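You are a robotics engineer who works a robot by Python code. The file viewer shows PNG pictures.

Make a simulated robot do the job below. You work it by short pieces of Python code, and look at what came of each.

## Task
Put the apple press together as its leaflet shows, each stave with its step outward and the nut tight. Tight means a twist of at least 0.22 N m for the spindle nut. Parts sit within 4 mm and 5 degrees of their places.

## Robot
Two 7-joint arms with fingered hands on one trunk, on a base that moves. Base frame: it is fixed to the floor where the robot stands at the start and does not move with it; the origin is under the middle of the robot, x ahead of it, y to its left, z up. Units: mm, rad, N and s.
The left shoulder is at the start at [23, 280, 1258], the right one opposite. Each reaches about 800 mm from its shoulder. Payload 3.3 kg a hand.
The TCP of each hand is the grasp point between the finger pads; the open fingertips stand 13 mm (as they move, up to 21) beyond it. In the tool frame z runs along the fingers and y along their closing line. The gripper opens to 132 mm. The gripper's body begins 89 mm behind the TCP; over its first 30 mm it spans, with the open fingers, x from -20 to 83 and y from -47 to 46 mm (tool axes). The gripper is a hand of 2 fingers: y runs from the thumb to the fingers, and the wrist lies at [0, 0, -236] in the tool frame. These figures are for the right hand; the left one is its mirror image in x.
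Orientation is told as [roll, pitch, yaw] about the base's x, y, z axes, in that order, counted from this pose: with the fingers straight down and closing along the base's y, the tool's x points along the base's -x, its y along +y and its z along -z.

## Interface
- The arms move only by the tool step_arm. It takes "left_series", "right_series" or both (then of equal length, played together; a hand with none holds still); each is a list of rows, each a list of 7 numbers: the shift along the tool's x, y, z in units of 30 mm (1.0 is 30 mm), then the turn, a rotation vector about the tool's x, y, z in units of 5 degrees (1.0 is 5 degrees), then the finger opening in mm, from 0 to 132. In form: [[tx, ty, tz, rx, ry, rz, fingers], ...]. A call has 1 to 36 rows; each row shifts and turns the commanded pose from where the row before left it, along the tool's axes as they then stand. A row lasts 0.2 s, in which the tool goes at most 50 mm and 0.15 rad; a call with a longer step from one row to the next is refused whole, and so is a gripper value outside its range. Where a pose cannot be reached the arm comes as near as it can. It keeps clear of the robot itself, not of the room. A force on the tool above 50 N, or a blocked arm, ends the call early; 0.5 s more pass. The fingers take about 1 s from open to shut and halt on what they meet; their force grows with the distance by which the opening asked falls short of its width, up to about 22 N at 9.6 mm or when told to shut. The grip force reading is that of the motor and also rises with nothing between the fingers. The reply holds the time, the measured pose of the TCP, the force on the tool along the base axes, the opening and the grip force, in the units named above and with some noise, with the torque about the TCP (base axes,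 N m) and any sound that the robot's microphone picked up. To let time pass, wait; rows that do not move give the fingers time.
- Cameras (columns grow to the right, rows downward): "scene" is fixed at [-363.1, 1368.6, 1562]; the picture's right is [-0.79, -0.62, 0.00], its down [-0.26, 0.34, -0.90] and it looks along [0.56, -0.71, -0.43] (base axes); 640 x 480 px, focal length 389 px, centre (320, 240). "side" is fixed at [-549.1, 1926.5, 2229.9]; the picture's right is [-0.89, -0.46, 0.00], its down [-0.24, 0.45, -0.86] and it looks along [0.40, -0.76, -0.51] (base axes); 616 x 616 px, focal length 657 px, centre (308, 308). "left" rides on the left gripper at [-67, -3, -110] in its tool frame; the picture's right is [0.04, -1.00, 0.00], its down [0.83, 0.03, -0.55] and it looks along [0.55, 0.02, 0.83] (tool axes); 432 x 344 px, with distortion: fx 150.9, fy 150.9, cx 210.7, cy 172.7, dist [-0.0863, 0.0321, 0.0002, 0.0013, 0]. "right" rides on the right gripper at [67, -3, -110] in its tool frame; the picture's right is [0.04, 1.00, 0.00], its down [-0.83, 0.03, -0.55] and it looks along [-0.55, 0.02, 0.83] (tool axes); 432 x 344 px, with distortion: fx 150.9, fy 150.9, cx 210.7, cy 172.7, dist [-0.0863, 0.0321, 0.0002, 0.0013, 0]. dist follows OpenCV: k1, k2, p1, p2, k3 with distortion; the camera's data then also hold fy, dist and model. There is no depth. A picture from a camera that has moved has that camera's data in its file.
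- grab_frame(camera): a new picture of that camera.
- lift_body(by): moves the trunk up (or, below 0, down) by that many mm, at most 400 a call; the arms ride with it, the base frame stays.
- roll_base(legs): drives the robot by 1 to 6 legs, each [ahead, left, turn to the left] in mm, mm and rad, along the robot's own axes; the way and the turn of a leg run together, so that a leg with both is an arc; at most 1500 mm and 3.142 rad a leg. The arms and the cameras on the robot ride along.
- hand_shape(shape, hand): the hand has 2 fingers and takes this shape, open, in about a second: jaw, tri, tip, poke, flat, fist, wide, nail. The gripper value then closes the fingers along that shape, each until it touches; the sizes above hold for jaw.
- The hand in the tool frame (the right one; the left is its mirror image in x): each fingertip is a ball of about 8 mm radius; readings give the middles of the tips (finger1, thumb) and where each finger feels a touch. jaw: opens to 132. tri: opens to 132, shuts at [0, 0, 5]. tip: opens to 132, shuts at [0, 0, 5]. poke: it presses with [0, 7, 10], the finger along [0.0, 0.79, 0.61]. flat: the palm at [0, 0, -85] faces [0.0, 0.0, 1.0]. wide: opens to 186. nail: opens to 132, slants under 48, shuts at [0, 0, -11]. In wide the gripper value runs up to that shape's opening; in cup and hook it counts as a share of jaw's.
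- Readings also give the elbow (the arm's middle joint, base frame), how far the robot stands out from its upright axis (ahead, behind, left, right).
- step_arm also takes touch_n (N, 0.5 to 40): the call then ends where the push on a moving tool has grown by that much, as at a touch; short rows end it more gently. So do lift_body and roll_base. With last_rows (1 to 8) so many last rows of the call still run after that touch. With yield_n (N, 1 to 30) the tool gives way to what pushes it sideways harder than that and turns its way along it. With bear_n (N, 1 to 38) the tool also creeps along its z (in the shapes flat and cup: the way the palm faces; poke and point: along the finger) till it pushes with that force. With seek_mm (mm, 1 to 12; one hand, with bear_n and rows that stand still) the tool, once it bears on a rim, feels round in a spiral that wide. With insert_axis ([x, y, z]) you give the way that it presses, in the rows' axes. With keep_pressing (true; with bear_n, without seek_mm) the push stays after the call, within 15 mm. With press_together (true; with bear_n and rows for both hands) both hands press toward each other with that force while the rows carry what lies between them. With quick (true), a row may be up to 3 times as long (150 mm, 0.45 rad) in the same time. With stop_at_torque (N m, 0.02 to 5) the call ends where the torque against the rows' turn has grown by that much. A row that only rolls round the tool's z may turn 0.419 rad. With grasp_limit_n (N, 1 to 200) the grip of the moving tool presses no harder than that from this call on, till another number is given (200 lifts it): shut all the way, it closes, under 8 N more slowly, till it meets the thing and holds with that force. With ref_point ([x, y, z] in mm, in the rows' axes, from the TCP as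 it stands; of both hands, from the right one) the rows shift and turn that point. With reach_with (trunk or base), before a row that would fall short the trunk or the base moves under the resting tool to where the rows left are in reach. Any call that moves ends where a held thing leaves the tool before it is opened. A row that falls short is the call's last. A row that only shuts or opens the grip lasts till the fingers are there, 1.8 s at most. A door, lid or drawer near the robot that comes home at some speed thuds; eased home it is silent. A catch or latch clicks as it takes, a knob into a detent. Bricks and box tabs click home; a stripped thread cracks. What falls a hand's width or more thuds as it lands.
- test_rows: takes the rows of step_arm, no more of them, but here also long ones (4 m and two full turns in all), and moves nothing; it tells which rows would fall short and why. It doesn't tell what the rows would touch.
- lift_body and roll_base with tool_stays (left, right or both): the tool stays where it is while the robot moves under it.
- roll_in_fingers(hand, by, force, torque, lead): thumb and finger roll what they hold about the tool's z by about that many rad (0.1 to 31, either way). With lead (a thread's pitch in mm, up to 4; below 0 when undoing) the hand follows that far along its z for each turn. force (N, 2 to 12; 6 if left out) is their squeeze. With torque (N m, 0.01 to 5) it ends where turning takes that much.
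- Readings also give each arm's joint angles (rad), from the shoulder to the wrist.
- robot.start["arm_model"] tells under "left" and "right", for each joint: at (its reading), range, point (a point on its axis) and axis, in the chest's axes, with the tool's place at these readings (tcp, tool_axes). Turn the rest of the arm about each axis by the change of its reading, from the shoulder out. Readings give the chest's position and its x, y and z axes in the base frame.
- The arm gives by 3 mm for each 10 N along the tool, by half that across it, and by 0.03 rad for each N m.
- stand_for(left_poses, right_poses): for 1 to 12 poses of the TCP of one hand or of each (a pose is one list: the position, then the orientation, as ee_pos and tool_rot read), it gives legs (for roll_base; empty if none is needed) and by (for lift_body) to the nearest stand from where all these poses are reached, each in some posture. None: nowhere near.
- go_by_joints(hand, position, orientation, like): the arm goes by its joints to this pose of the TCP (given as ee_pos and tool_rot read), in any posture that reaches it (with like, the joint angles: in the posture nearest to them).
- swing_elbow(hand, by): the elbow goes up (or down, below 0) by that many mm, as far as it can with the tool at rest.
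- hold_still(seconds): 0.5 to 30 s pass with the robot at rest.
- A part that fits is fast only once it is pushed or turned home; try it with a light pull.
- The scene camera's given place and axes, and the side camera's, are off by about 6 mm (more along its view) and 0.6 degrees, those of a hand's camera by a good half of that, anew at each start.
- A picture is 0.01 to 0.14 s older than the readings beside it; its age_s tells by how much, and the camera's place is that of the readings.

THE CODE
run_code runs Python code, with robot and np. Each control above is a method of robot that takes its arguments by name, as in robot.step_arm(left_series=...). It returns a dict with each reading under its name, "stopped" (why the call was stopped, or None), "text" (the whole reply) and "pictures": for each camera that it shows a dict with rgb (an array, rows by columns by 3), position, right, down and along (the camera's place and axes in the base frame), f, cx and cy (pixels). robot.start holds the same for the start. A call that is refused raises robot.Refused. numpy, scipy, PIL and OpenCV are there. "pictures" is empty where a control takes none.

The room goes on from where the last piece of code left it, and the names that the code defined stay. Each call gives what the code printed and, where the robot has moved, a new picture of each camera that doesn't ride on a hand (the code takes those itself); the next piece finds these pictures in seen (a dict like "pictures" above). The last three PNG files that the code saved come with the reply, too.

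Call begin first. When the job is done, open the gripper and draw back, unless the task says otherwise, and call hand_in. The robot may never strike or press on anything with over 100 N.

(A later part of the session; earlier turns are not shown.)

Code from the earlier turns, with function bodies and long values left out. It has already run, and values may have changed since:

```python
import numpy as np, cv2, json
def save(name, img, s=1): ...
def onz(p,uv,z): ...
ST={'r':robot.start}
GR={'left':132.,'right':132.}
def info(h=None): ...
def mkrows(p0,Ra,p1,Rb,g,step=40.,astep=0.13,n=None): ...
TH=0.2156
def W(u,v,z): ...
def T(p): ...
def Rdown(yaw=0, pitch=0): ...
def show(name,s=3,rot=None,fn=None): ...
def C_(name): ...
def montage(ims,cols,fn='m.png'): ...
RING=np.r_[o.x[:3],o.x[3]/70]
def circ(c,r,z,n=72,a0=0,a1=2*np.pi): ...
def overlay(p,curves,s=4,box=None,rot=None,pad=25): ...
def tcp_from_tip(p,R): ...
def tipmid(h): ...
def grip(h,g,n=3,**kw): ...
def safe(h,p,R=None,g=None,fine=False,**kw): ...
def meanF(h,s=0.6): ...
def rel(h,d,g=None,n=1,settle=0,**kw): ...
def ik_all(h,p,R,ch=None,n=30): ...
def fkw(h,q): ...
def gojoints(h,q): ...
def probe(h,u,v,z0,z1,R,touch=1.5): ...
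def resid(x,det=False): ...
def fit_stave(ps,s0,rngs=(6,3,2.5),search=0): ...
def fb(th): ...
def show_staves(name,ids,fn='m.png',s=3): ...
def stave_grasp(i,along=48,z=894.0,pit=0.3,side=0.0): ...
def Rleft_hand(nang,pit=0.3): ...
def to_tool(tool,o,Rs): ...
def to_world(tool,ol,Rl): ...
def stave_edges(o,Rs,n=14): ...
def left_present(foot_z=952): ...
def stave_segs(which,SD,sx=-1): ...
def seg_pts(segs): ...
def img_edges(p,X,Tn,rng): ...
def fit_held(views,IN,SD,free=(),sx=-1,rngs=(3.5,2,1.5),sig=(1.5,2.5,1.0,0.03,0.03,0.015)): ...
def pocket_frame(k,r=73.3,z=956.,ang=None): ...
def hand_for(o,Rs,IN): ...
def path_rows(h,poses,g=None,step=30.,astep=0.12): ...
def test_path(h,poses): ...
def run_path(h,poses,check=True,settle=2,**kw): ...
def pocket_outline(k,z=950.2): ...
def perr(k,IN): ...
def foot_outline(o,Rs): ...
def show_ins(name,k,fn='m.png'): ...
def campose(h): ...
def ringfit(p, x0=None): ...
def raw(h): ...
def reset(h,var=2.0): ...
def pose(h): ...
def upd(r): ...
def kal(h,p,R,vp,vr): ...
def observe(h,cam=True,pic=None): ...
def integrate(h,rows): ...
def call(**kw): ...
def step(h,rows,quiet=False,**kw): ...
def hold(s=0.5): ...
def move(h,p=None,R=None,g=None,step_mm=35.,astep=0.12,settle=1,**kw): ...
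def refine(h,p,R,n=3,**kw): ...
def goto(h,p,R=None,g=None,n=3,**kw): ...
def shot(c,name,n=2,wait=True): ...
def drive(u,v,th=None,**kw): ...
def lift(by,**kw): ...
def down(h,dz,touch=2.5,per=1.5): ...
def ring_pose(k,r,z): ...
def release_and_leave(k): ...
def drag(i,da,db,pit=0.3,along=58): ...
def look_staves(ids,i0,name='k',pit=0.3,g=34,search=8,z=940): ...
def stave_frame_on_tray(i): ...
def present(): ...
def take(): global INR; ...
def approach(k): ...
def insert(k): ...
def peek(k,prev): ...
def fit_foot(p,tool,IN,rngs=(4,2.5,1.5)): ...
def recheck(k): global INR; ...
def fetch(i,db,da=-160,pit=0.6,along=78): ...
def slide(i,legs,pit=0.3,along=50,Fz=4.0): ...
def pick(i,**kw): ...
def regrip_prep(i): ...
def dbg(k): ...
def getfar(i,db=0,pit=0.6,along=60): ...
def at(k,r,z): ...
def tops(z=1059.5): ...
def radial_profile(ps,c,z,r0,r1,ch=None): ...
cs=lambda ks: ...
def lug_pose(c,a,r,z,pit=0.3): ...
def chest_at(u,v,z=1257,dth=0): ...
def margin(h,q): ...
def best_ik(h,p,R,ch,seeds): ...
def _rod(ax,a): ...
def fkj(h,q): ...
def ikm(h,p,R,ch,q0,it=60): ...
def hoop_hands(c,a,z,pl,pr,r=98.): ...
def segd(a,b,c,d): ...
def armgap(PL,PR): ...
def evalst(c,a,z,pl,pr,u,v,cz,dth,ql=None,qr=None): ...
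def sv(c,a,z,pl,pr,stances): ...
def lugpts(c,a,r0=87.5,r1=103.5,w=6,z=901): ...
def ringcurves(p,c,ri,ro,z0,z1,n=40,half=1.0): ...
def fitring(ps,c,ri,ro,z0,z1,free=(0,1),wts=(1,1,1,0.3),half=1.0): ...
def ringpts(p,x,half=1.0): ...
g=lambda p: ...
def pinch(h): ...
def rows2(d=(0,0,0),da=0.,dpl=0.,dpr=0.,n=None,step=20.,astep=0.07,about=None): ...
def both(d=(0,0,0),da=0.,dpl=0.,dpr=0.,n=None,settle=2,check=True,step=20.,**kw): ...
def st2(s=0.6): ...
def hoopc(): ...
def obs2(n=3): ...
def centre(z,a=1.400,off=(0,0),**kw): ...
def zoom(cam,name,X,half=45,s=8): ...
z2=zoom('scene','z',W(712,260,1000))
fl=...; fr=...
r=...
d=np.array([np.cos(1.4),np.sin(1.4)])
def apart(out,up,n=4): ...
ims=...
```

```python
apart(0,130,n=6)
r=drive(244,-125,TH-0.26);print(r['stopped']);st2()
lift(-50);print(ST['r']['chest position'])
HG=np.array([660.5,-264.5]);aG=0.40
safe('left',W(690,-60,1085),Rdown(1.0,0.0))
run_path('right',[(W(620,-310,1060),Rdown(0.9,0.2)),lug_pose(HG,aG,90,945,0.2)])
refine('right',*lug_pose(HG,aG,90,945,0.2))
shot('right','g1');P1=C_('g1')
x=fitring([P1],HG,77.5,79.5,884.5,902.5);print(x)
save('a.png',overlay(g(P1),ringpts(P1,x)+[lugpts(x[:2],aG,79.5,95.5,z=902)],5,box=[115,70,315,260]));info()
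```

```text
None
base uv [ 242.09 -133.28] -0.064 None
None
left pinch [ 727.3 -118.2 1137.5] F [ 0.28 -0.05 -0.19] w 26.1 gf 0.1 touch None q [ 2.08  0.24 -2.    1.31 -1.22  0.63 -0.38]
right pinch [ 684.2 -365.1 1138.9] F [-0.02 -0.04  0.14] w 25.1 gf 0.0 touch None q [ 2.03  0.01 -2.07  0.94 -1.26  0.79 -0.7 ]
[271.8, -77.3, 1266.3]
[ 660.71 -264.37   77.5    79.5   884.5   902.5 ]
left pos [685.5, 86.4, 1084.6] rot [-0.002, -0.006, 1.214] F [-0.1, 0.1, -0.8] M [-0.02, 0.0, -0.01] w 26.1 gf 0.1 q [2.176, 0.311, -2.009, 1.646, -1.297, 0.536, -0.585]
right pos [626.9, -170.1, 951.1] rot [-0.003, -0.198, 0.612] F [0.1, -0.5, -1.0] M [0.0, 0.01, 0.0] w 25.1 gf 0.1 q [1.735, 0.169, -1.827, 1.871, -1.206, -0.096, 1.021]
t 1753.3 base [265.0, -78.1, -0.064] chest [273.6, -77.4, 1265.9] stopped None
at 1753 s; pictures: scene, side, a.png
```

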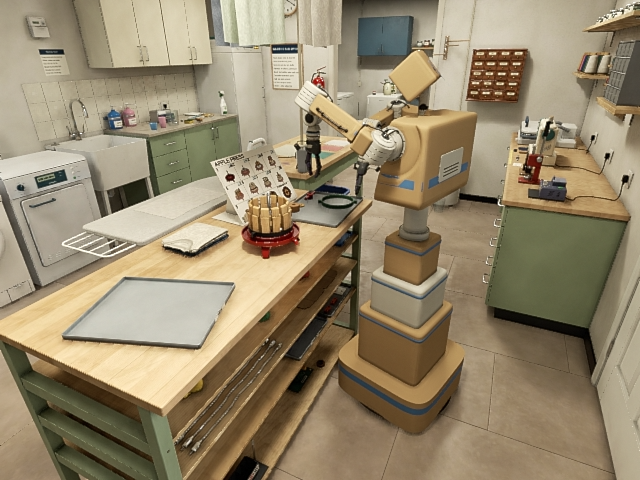

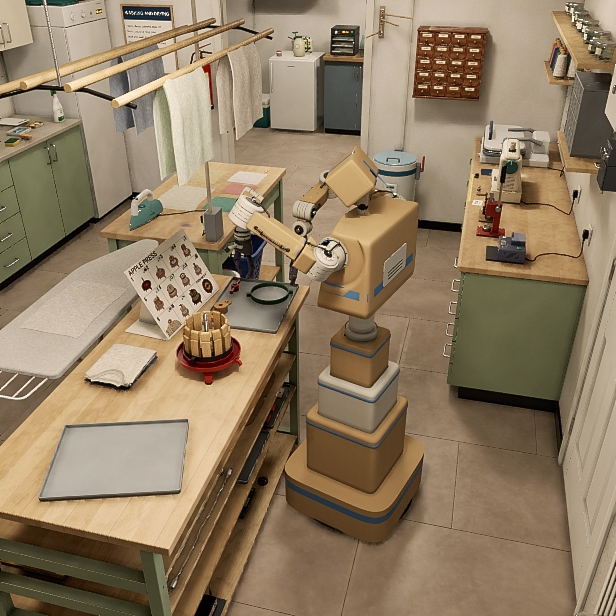

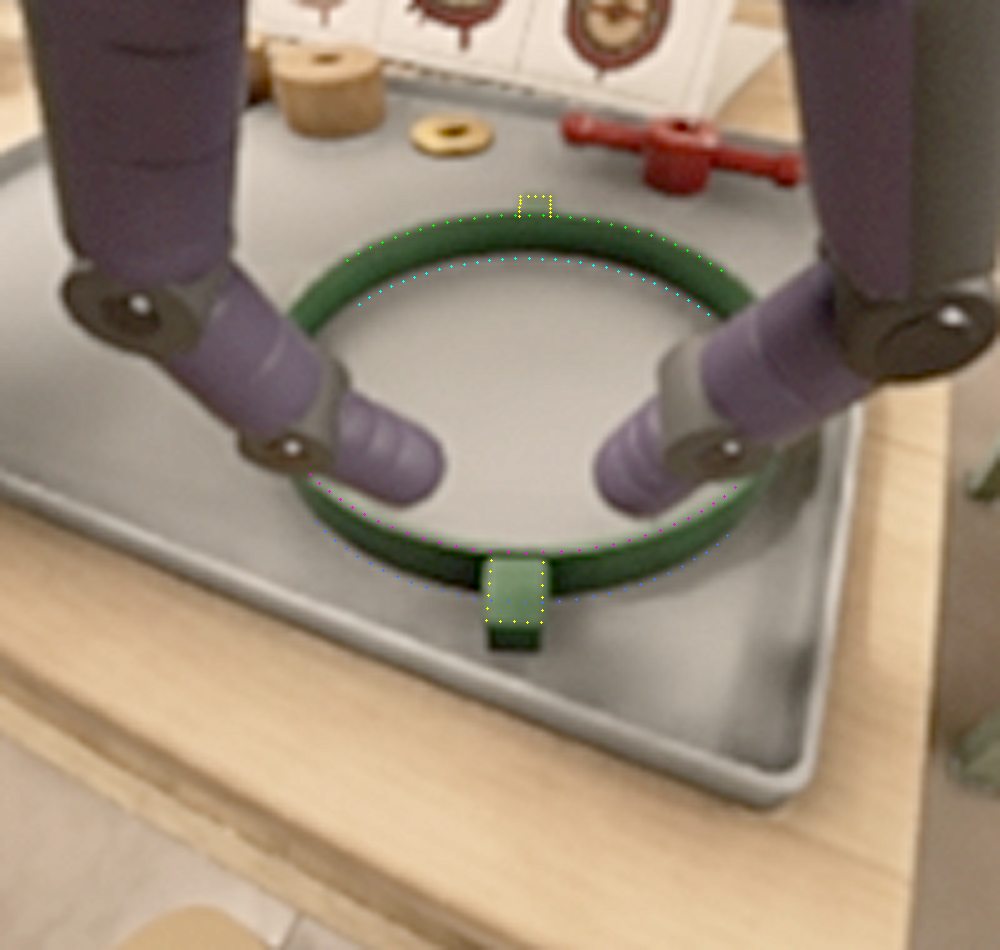

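```python
print(fitring([P1],HG,77.5,79.5,884.5,902.5,free=(0,1,4,5)))
HG=np.array([660.7,-264.4]);aG=0.40
goto('right',*lug_pose(HG,aG,89.5,912,0.15),g=24)
shot('right','g2');P2=C_('g2')
move('right',*lug_pose(HG,aG,89.5,900,0.15),settle=2,touch_n=3)
r=down('right',9,touch=2.0,per=0.8);print(r['stopped'],T(tipmid('right')),meanF('right'),r.get('right_touch'))
shot('right','g3');P3=C_('g3')
montage([overlay(g(P),[lugpts(HG,aG,79.5,95.5,z=902)],5,box=[135,90,295,230]) for P in (P2,P3)],2,'a.png')
```

```text
[ 659.5  -264.99   77.5    79.5   887.85  903.89]
stopped in row 8 (right hand): the force on the tool changed by as much as was asked; the commanded pose now lies on the row's line, as far along as the tool got [ 577.78 -297.77  895.26] [2.11 0.62 2.11] [[6.6, 26.9, 2.4], None]
at 1762 s; pictures: scene, side, a.png
```

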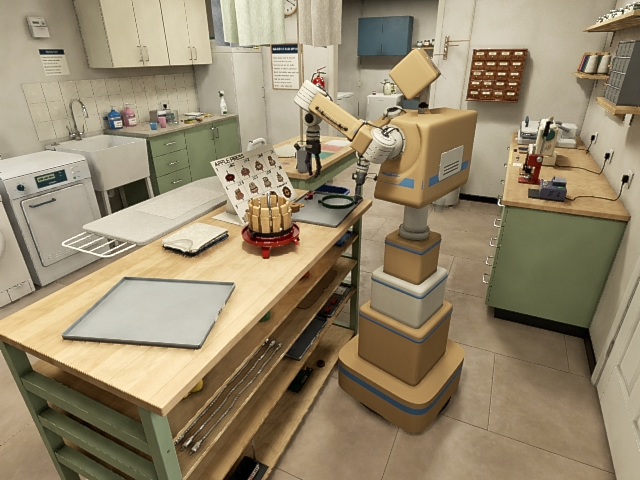

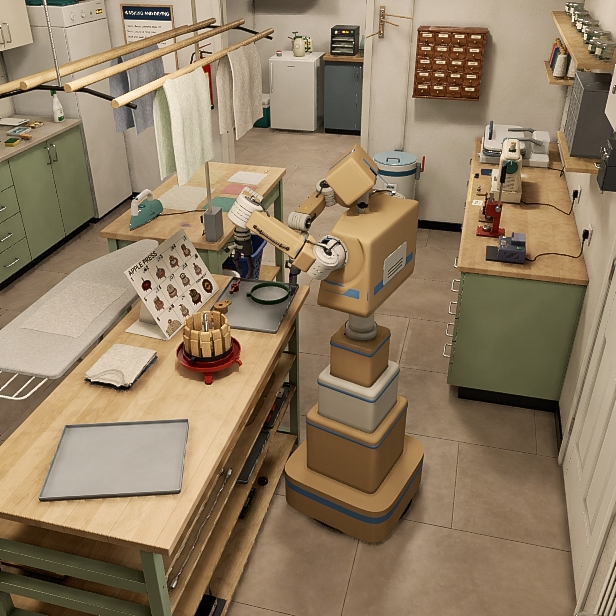

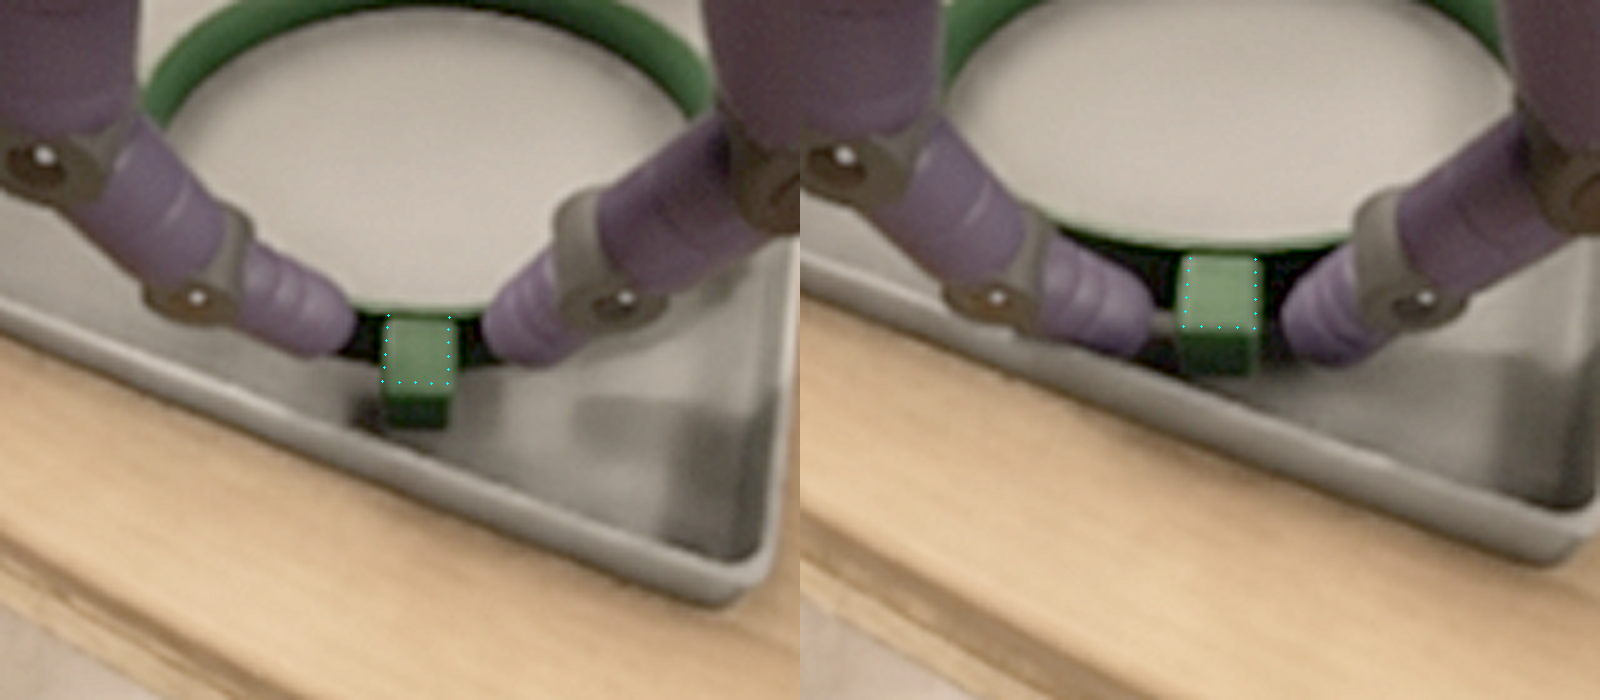

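```python
rel('right',(0.5,0,0.6),settle=1)
r=step('right',[[0,0,0,0,0,0,g_] for g_ in (20,16,12,8,4,0,0)],grasp_limit_n=200)
grip('right',0,2);print(meanF('right'))
d=np.array([np.cos(aG),np.sin(aG)]);tp=T(tipmid('right'));c0=tp[:2]+89.5*d;print(tp,c0)
c1=np.array([668,-172.]);a1=0.95
poses=[lug_pose(c0+[5,4],aG,89.5,tp[2]+0.3,0.15)]
for s in np.linspace(0,1,16)[1:]:
    poses.append(lug_pose(c0+[5,4]+(c1-c0-[5,4])*s,aG+(a1-aG)*s,89.5,tp[2]+0.3,0.15+0.05*s))
run_path('right',poses)
print(meanF('right'),ST['r']['right_width'])
Hh=hoop_hands(c1,a1,960,-0.1,0.2,r=89.5)
safe('left',*Hh['left'],g=28,fine=True)
shot('right','g4');shot('left','g5');P4=C_('g4');P5=C_('g5')
x=fitring([P5],c1,77.5,79.5,885.5,902.5);print(x,fitring([P4],c1,77.5,79.5,885.5,902.5))
tp=T(tipmid('right'));dd=x[:2]-tp[:2];a2=np.arctan2(dd[1],dd[0]);print(tp,a2,np.linalg.norm(dd))
save('a.png',overlay(g(P5),ringpts(P5,x)+[lugpts(x[:2],a2,79.5,95.5,z=902)],5,box=[115,80,315,270]));info()
```

```text
right width 15.5 gf 22.2 F [-0.4, 0.1, -0.1] tips [[-0.2, 12.3, 3.4], [-0.9, -11.4, 3.3]] [('right_touch', [[-0.1, 6.6, 3.0], [-0.6, -6.8, 3.5]])]
[-0.51  0.37 -0.11]
[ 578.5  -298.54  896.39] [ 660.94 -263.69]
[ 0.38 -0.55  0.39] 15.3
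[ 673.29 -172.16   77.5    79.5   885.5   902.5 ] [ 673.64 -174.54   77.5    79.5   885.5   902.5 ]
[ 616.35 -246.12  896.65] 0.9147252738841859 93.33406275941417
left pos [725.5, 58.4, 966.0] rot [-0.004, 0.105, 1.165] F [-0.1, -0.2, 0.2] M [-0.02, 0.0, 0.04] w 28.8 gf 0.0 q [1.864, 0.225, -2.131, 1.377, -1.047, 0.428, -0.731]
right pos [654.0, -109.7, 901.5] rot [0.0, -0.196, 1.165] F [0.1, 0.4, 1.4] M [0.0, -0.05, -0.08] w 15.3 gf 21.7 q [1.634, -0.024, -1.96, 1.461, -0.997, 0.037, 0.284]
t 1775.1 base [265.0, -78.1, -0.064] chest [273.1, -77.4, 1271.3] stopped None
at 1775 s; pictures: scene, side, a.png
```

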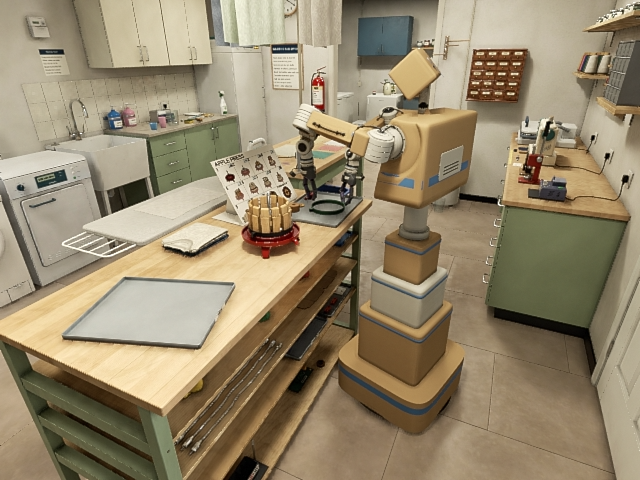

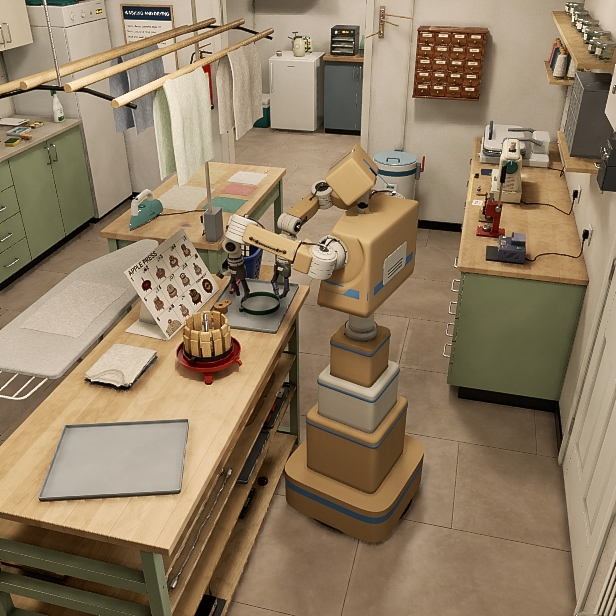

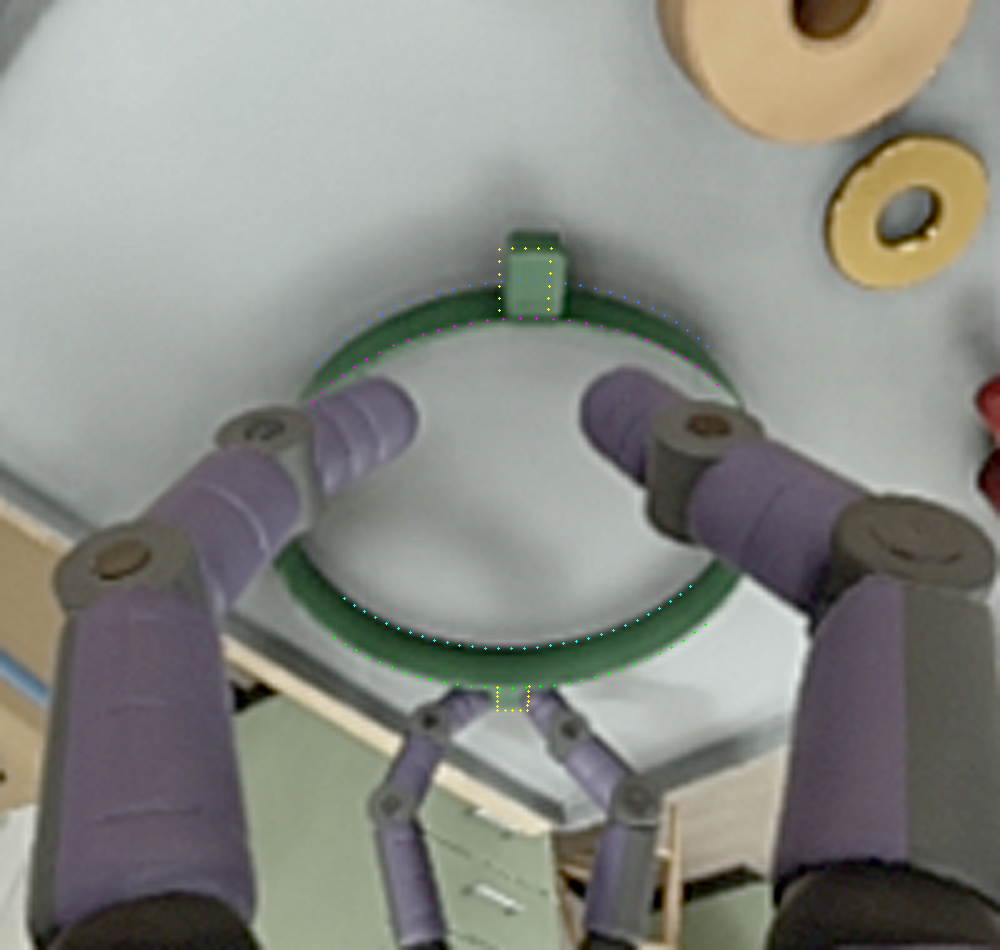

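```python
c_=[T(onz(P5,(np.array(uv)+.5)/5-.5+[115,80],902)) for uv in [(509,250),(566,251)]];print(c_)
e=(c_[0]+c_[1])[:2]/2;dd=e-tp[:2];aG=np.arctan2(dd[1],dd[0]);print(e,aG,np.linalg.norm(dd))
d=np.array([np.cos(aG),np.sin(aG)]);RL=Rdown(aG,-0.1);k=e-6.5*d
goto('left',tcp_from_tip(W(*k,915),RL),RL,g=28)
shot('left','g6');P6=C_('g6')
montage([overlay(g(P6),[lugpts(e-95.5*d,aG,79.5,95.5,z=902)],6,box=[160,110,270,200]),overlay(g(P4),[],6,box=[160,120,270,210]),overlay(g(C_('h8')),[],6,box=[160,120,270,210])],3,'a.png')
```

```text
[array([728.33, -94.48, 902.  ]), array([ 738.7 , -102.96,  902.  ])]
[733.51 -98.72] 0.8992085372958749 188.29304014331444
at 1780 s; pictures: scene, side, a.png
```

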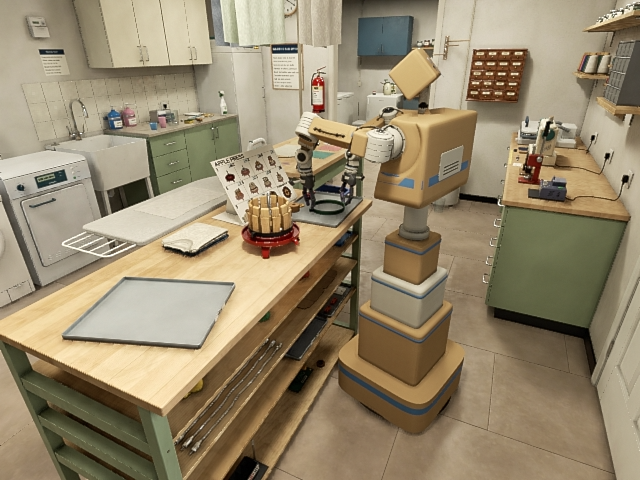

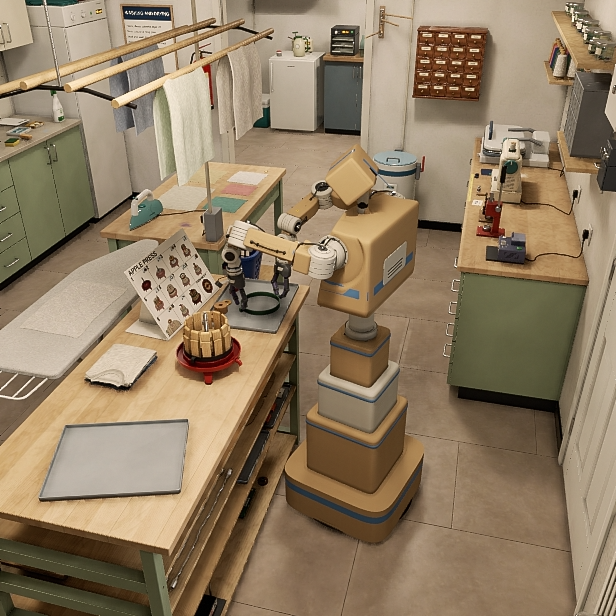

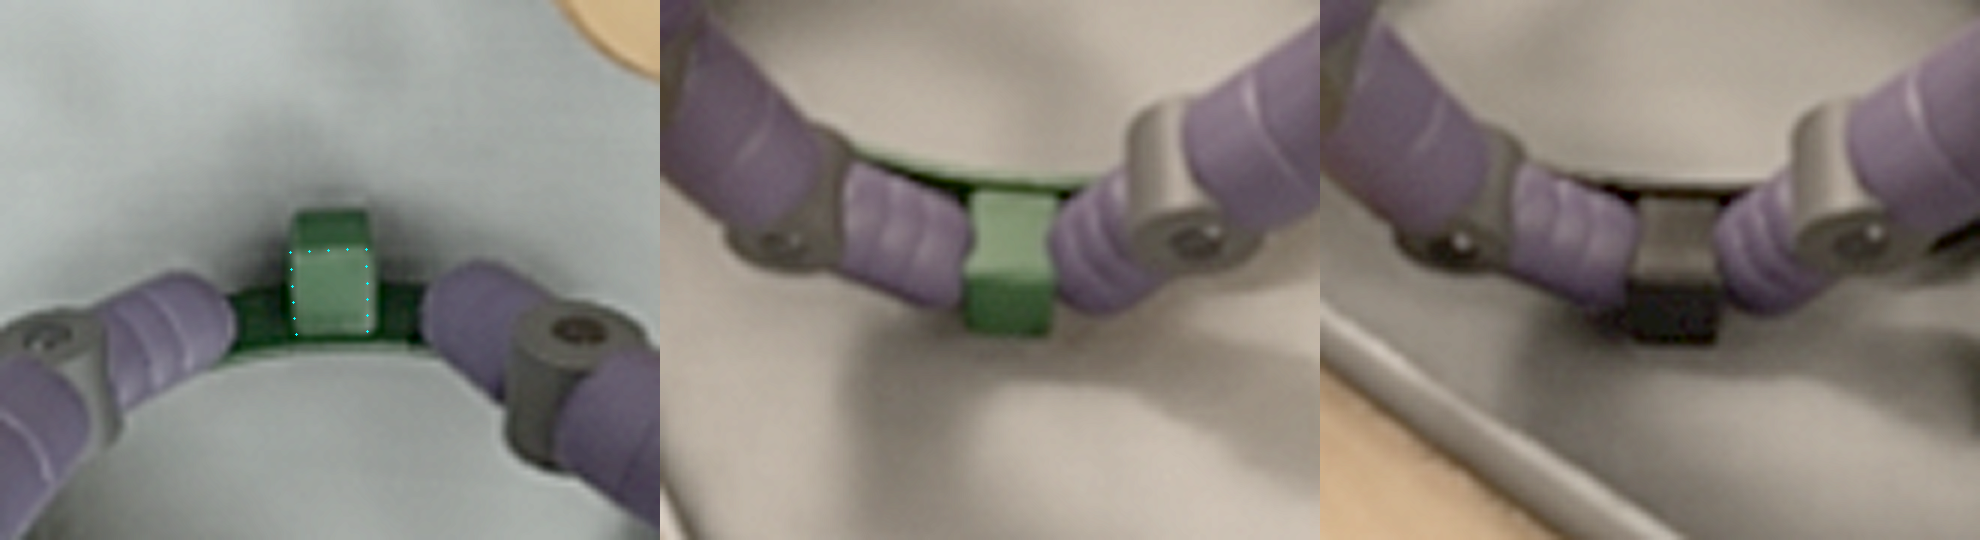

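```python
k=e-6.0*d
move('left',tcp_from_tip(W(*k,899),RL),RL,settle=2,touch_n=3)
r=down('left',8,touch=2.0,per=0.8);print(r['stopped'],T(tipmid('left')),meanF('left'))
rel('left',(0,0,0.5),settle=1)
r=step('left',[[0,0,0,0,0,0,g_] for g_ in (24,20,16,12,8,4,0,0)],grasp_limit_n=200)
grip('left',0,2);st2()
assert ST['r']['left_gripper_force']>18 and ST['r']['left_width']>10
r=both((0,0,25),n=6);print(r['stopped']);st2()
r=both((0,0,30),n=4);print(r['stopped'])
c,aa,L,dz=hoopc();print(c,aa,L,dz)
r=both((0,0,0),da=1.40-aa,dpl=-0.08,dpr=0,n=14);print(r['stopped']);st2()
shot('left','h10');shot('right','h11');show('h10',2);show('h11',2)
```

```text
stopped in row 8 (left hand): the force on the tool changed by as much as was asked; the commanded pose now lies on the row's line, as far along as the tool got [ 730.45 -103.51  894.02] [ 0.06 -0.14  1.1 ]
left width 15.6 gf 21.7 F [-0.9, -0.1, -0.3] tips [[0.8, 10.9, 3.1], [-0.6, -13.4, 3.8]] [('left_touch', [[0.3, 5.8, 3.2], [0.3, -8.3, 3.0]]), ('right_touch', [[-0.6, 6.8, 3.6], [0.3, -7.9, 2.7]])]
left pinch [ 730.6 -103.4  896.5] F [-0.16  0.2  -0.17] w 15.6 gf 21.4 touch [[-0.2, 6.2, 3.0], [0.8, -7.8, 3.6]] q [ 1.71  0.14 -2.21  1.19 -0.96  0.41 -0.84]
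right pinch [ 616.1 -246.4  898.6] F [-0.17  0.32  1.34] w 14.3 gf 22.3 touch [[0.5, 7.0, 4.0], [0.5, -7.3, 2.9]] q [ 1.63 -0.02 -1.96  1.46 -1.    0.04  0.28]
None
left pinch [ 730.6 -103.4  921.5] F [ 0.4   0.69 -1.11] w 15.6 gf 21.7 touch [[-0.4, 5.7, 3.0], [-0.3, -8.0, 3.0]] q [ 1.76  0.16 -2.19  1.23 -0.99  0.43 -0.84]
right pinch [ 616.1 -246.4  923.6] F [-0.49 -1.23 -1.36] w 13.9 gf 22.0 touch [[0.0, 7.5, 3.2], [-0.1, -7.1, 2.6]] q [ 1.68 -0.01 -1.92  1.5  -1.04  0.07  0.31]
None
[ 673.91 -175.32  952.56] 0.8961413980144197 183.1967802224847 -2.093634710855781
None
left pinch [688.9 -84.6 951.5] F [-0.1   1.7  -1.03] w 15.6 gf 22.7 touch [[-0.1, 6.0, 2.6], [0.0, -7.4, 2.9]] q [ 1.78  0.44 -1.96  1.67 -1.07  0.19 -0.22]
right pinch [ 657.8 -265.2  953.6] F [-0.16 -1.74 -1.17] w 13.8 gf 21.9 touch [[-0.3, 6.5, 4.1], [-0.5, -7.2, 2.6]] q [ 1.78 -0.09 -2.05  1.18 -0.98  0.44 -0.36]
at 1797 s; pictures: scene, side, h10.png, h11.png
```

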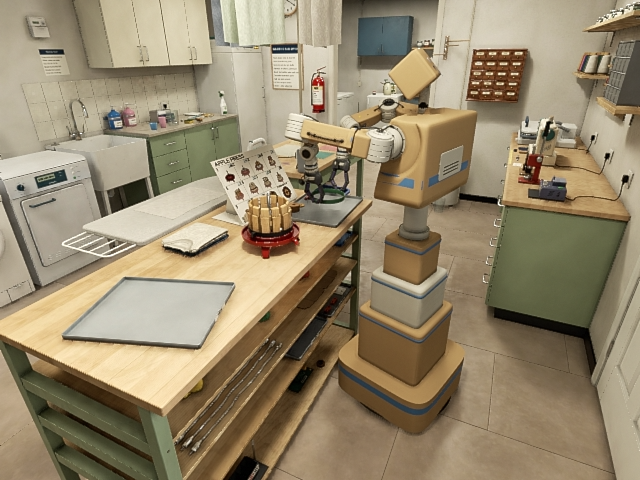

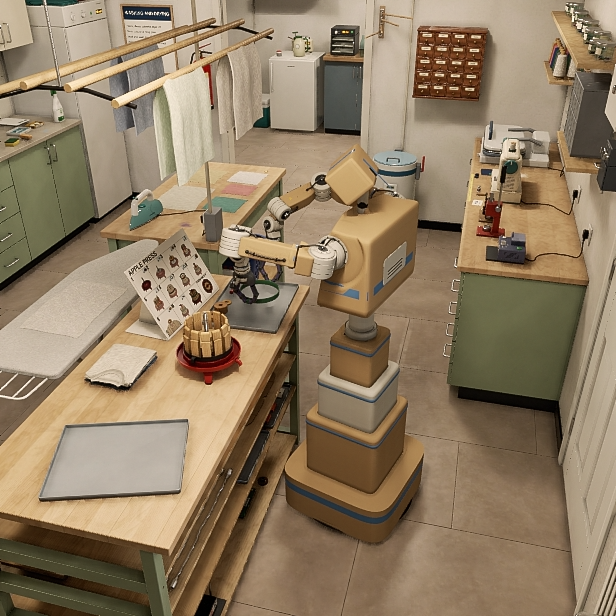

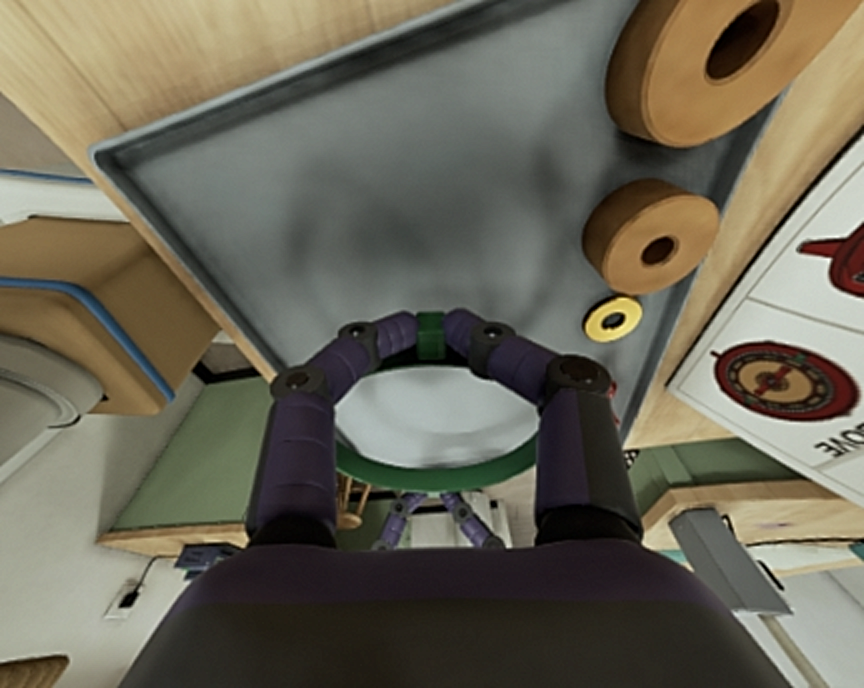

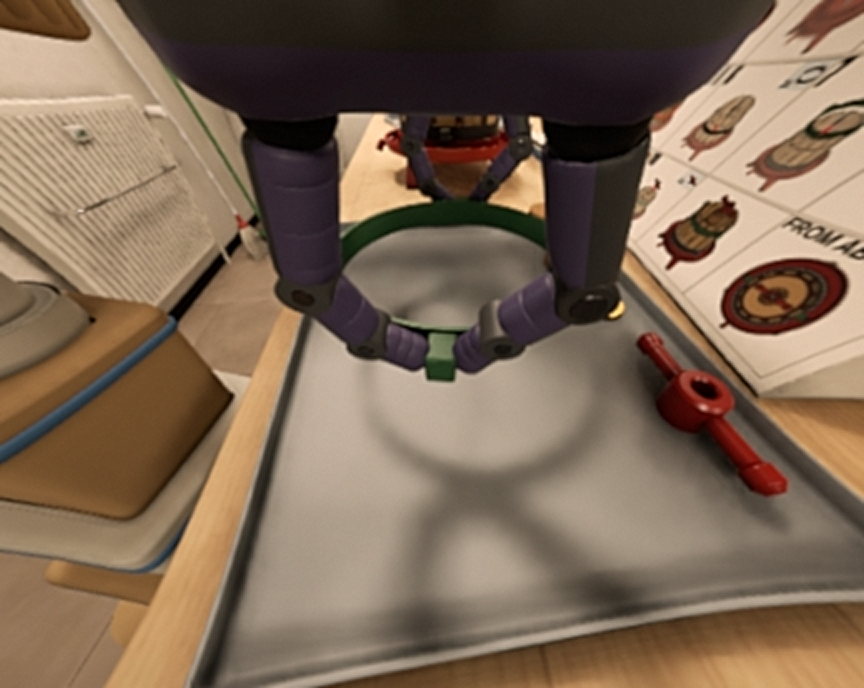

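```python
r=both((0,0,77),n=8);print(r['stopped'])
r=lift(100);print(r['stopped'],r['chest position']);st2()
r=both((30,-55,0),n=8);print(r['stopped'])
assert hoopc()[0][2]>1124
r=drive(244,120,TH-0.27);print(r['stopped'])
r=drive(247,358,TH-0.27);print(r['stopped']);st2()
obs2(4);print(hoopc())
centre(1128,step=5)
r=lift(-45);print(r['stopped']);obs2(4);print(hoopc())
centre(1080,step=5);obs2(2);print(hoopc());st2()
shot('left','h10');shot('right','h11')
c,aa,L,dz=hoopc()
ims=[]
for nm in ('h10','h11'):
    P=C_(nm)
    ims.append(overlay(g(P),[circ(c,78.5,c[2]-11,90),circ(c,78.5,c[2]+5,90),circ(RING,75.6,1059.5,72,RING[3]+np.radians(10),RING[3]+np.radians(10)+2*np.pi)[::6],circ(RING,75.6,1059.5,72,RING[3]-np.radians(10),RING[3]-np.radians(10)+2*np.pi)[::6]],5,box=[125,75,305,255]))
montage(ims,2,'a.png')
```

```text
None
None [272.1, -77.4, 1369.2]
left pinch [ 689.   -82.9 1128.4] F [ 0.58  1.24 -1.14] w 15.6 gf 21.4 touch [[-0.4, 6.0, 3.4], [0.1, -8.7, 3.5]] q [ 1.75  0.46 -1.58  1.63 -1.46  0.22 -0.27]
right pinch [ 658.  -265.8 1130.8] F [-0.12 -1.08 -1.09] w 14.3 gf 21.9 touch [[0.1, 7.2, 4.6], [-0.1, -6.7, 2.9]] q [ 1.88 -0.07 -1.86  1.12 -1.23  0.5  -0.46]
None
base uv [240.09 117.46] -0.044 None
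None
base uv [249.73 362.47] -0.05 None
None
left pinch [ 724.   359.6 1127.3] F [-0.28 -0.31 -1.23] w 15.1 gf 22.5 touch [[-0.1, 5.9, 3.2], [0.0, -7.3, 2.7]] q [ 1.87  0.23 -1.86  1.34 -1.24  0.38 -0.31]
right pinch [ 695.4  177.6 1131.6] F [ 0.69  0.46 -1.32] w 13.9 gf 22.0 touch [[-0.1, 7.5, 3.0], [0.6, -6.5, 3.6]] q [ 1.87 -0.07 -2.02  0.92 -1.2   0.64 -0.66]
(array([ 711.27,  269.5 , 1130.24]), np.float64(1.4116896719572538), np.float64(184.03973881127843), np.float64(-5.541227096111925))
None
(array([ 711.93,  260.44, 1082.39]), np.float64(1.4059378978311339), np.float64(184.12012699811527), np.float64(-4.305690820728614))
(array([ 712.6 ,  260.79, 1080.11]), np.float64(1.3990876016779925), np.float64(184.01477317476832), np.float64(-4.184998031798614))
left pinch [ 727.6  351.5 1078. ] F [ 0.07 -0.73 -0.97] w 15.1 gf 21.9 touch [[-0.1, 6.0, 2.9], [0.2, -7.5, 2.4]] q [ 1.86  0.2  -1.87  1.28 -1.24  0.4  -0.35]
right pinch [ 696.2  170.2 1082.2] F [ 0.25  0.8  -1.09] w 13.9 gf 21.7 touch [[0.0, 6.7, 4.7], [-0.7, -7.4, 3.0]] q [ 1.87 -0.05 -2.    0.92 -1.22  0.62 -0.66]
at 1823 s; pictures: scene, side, a.png
```

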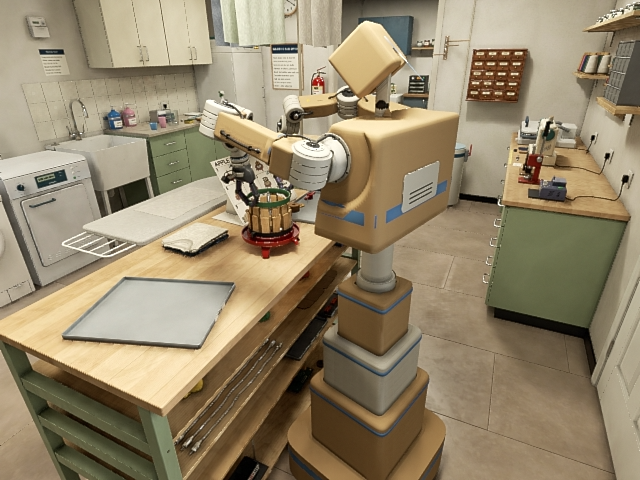

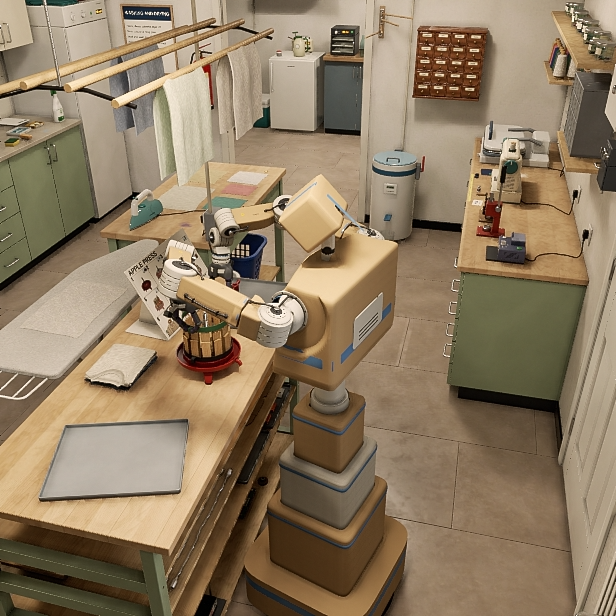

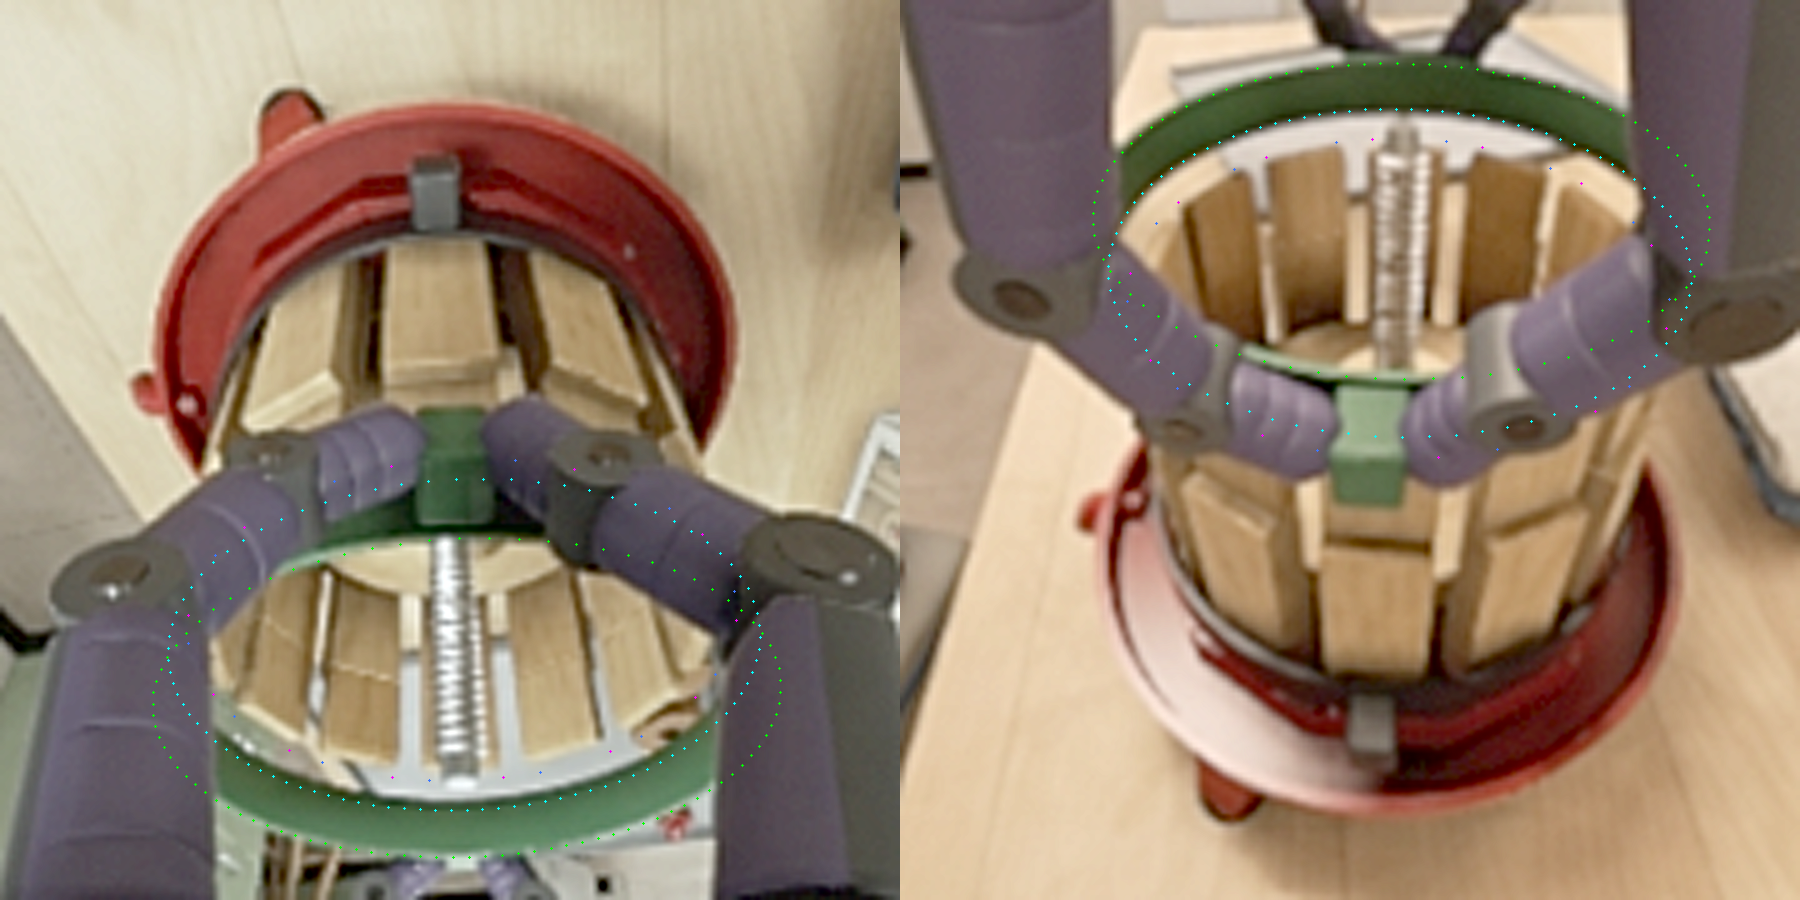

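```python
rel('left',(0,0,1.8),settle=2);st2()
centre(1078,off=(0,-0.3),step=5)
r=both((0,0,-20),n=20,touch_n=3.5,settle=0);print(r['stopped']);fl,fr=st2();print(hoopc(),fl+fr)
if not r['stopped']:
    r=both((0,0,-16),n=16,touch_n=3.5,settle=0);print(r['stopped']);fl,fr=st2();print(hoopc(),fl+fr)
save('b.png',zoom('scene','z',W(712,260,1000)))
shot('left','h10');shot('right','h11')
montage([overlay(g(C_(nm)),[],5,box=[125,75,305,255]) for nm in ('h10','h11')],2,'a.png')
```

```text
left pinch [ 727.6  351.5 1079.8] F [-0.07  0.13 -1.31] w 15.1 gf 21.8 touch [[-0.1, 5.9, 3.2], [0.0, -8.6, 3.4]] q [ 1.87  0.19 -1.87  1.28 -1.24  0.4  -0.35]
right pinch [ 696.1  170.2 1082.2] F [ 0.1   0.06 -0.73] w 13.9 gf 22.3 touch [[0.0, 7.1, 3.8], [0.1, -7.1, 2.8]] q [ 1.87 -0.05 -2.    0.92 -1.22  0.62 -0.66]
None
left pinch [ 727.4  351.  1056.8] F [-0.32  0.17 -1.21] w 15.1 gf 22.1 touch [[-0.3, 6.1, 2.6], [-0.4, -8.1, 2.6]] q [ 1.82  0.2  -1.88  1.29 -1.21  0.36 -0.34]
right pinch [ 696.1  169.7 1059.2] F [-0.01  0.33 -1.17] w 14.4 gf 22.1 touch [[0.2, 6.6, 4.2], [-0.5, -7.1, 3.3]] q [ 1.82 -0.04 -2.    0.93 -1.18  0.58 -0.65]
(array([ 712.44,  260.23, 1058.  ]), np.float64(1.4000000000000006), np.float64(184.00204596139162), np.float64(-2.39980648204687)) [-0.33  0.5  -2.38]
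None
left pinch [ 727.4  351.  1040.8] F [-0.5  -0.38 -0.85] w 15.1 gf 22.2 touch [[0.0, 6.8, 2.7], [0.7, -8.7, 3.3]] q [ 1.78  0.19 -1.89  1.27 -1.19  0.34 -0.35]
right pinch [ 696.1  169.7 1043.2] F [ 0.46  0.46 -0.43] w 14.4 gf 22.1 touch [[-1.1, 7.5, 4.3], [-0.5, -7.3, 2.8]] q [ 1.78 -0.04 -2.01  0.93 -1.16  0.56 -0.65]
(array([ 712.44,  260.23, 1042.  ]), np.float64(1.4000000000000006), np.float64(184.00204596139162), np.float64(-2.39980648204687)) [-0.04  0.08 -1.28]
at 1836 s; pictures: scene, side, b.png, a.png
```

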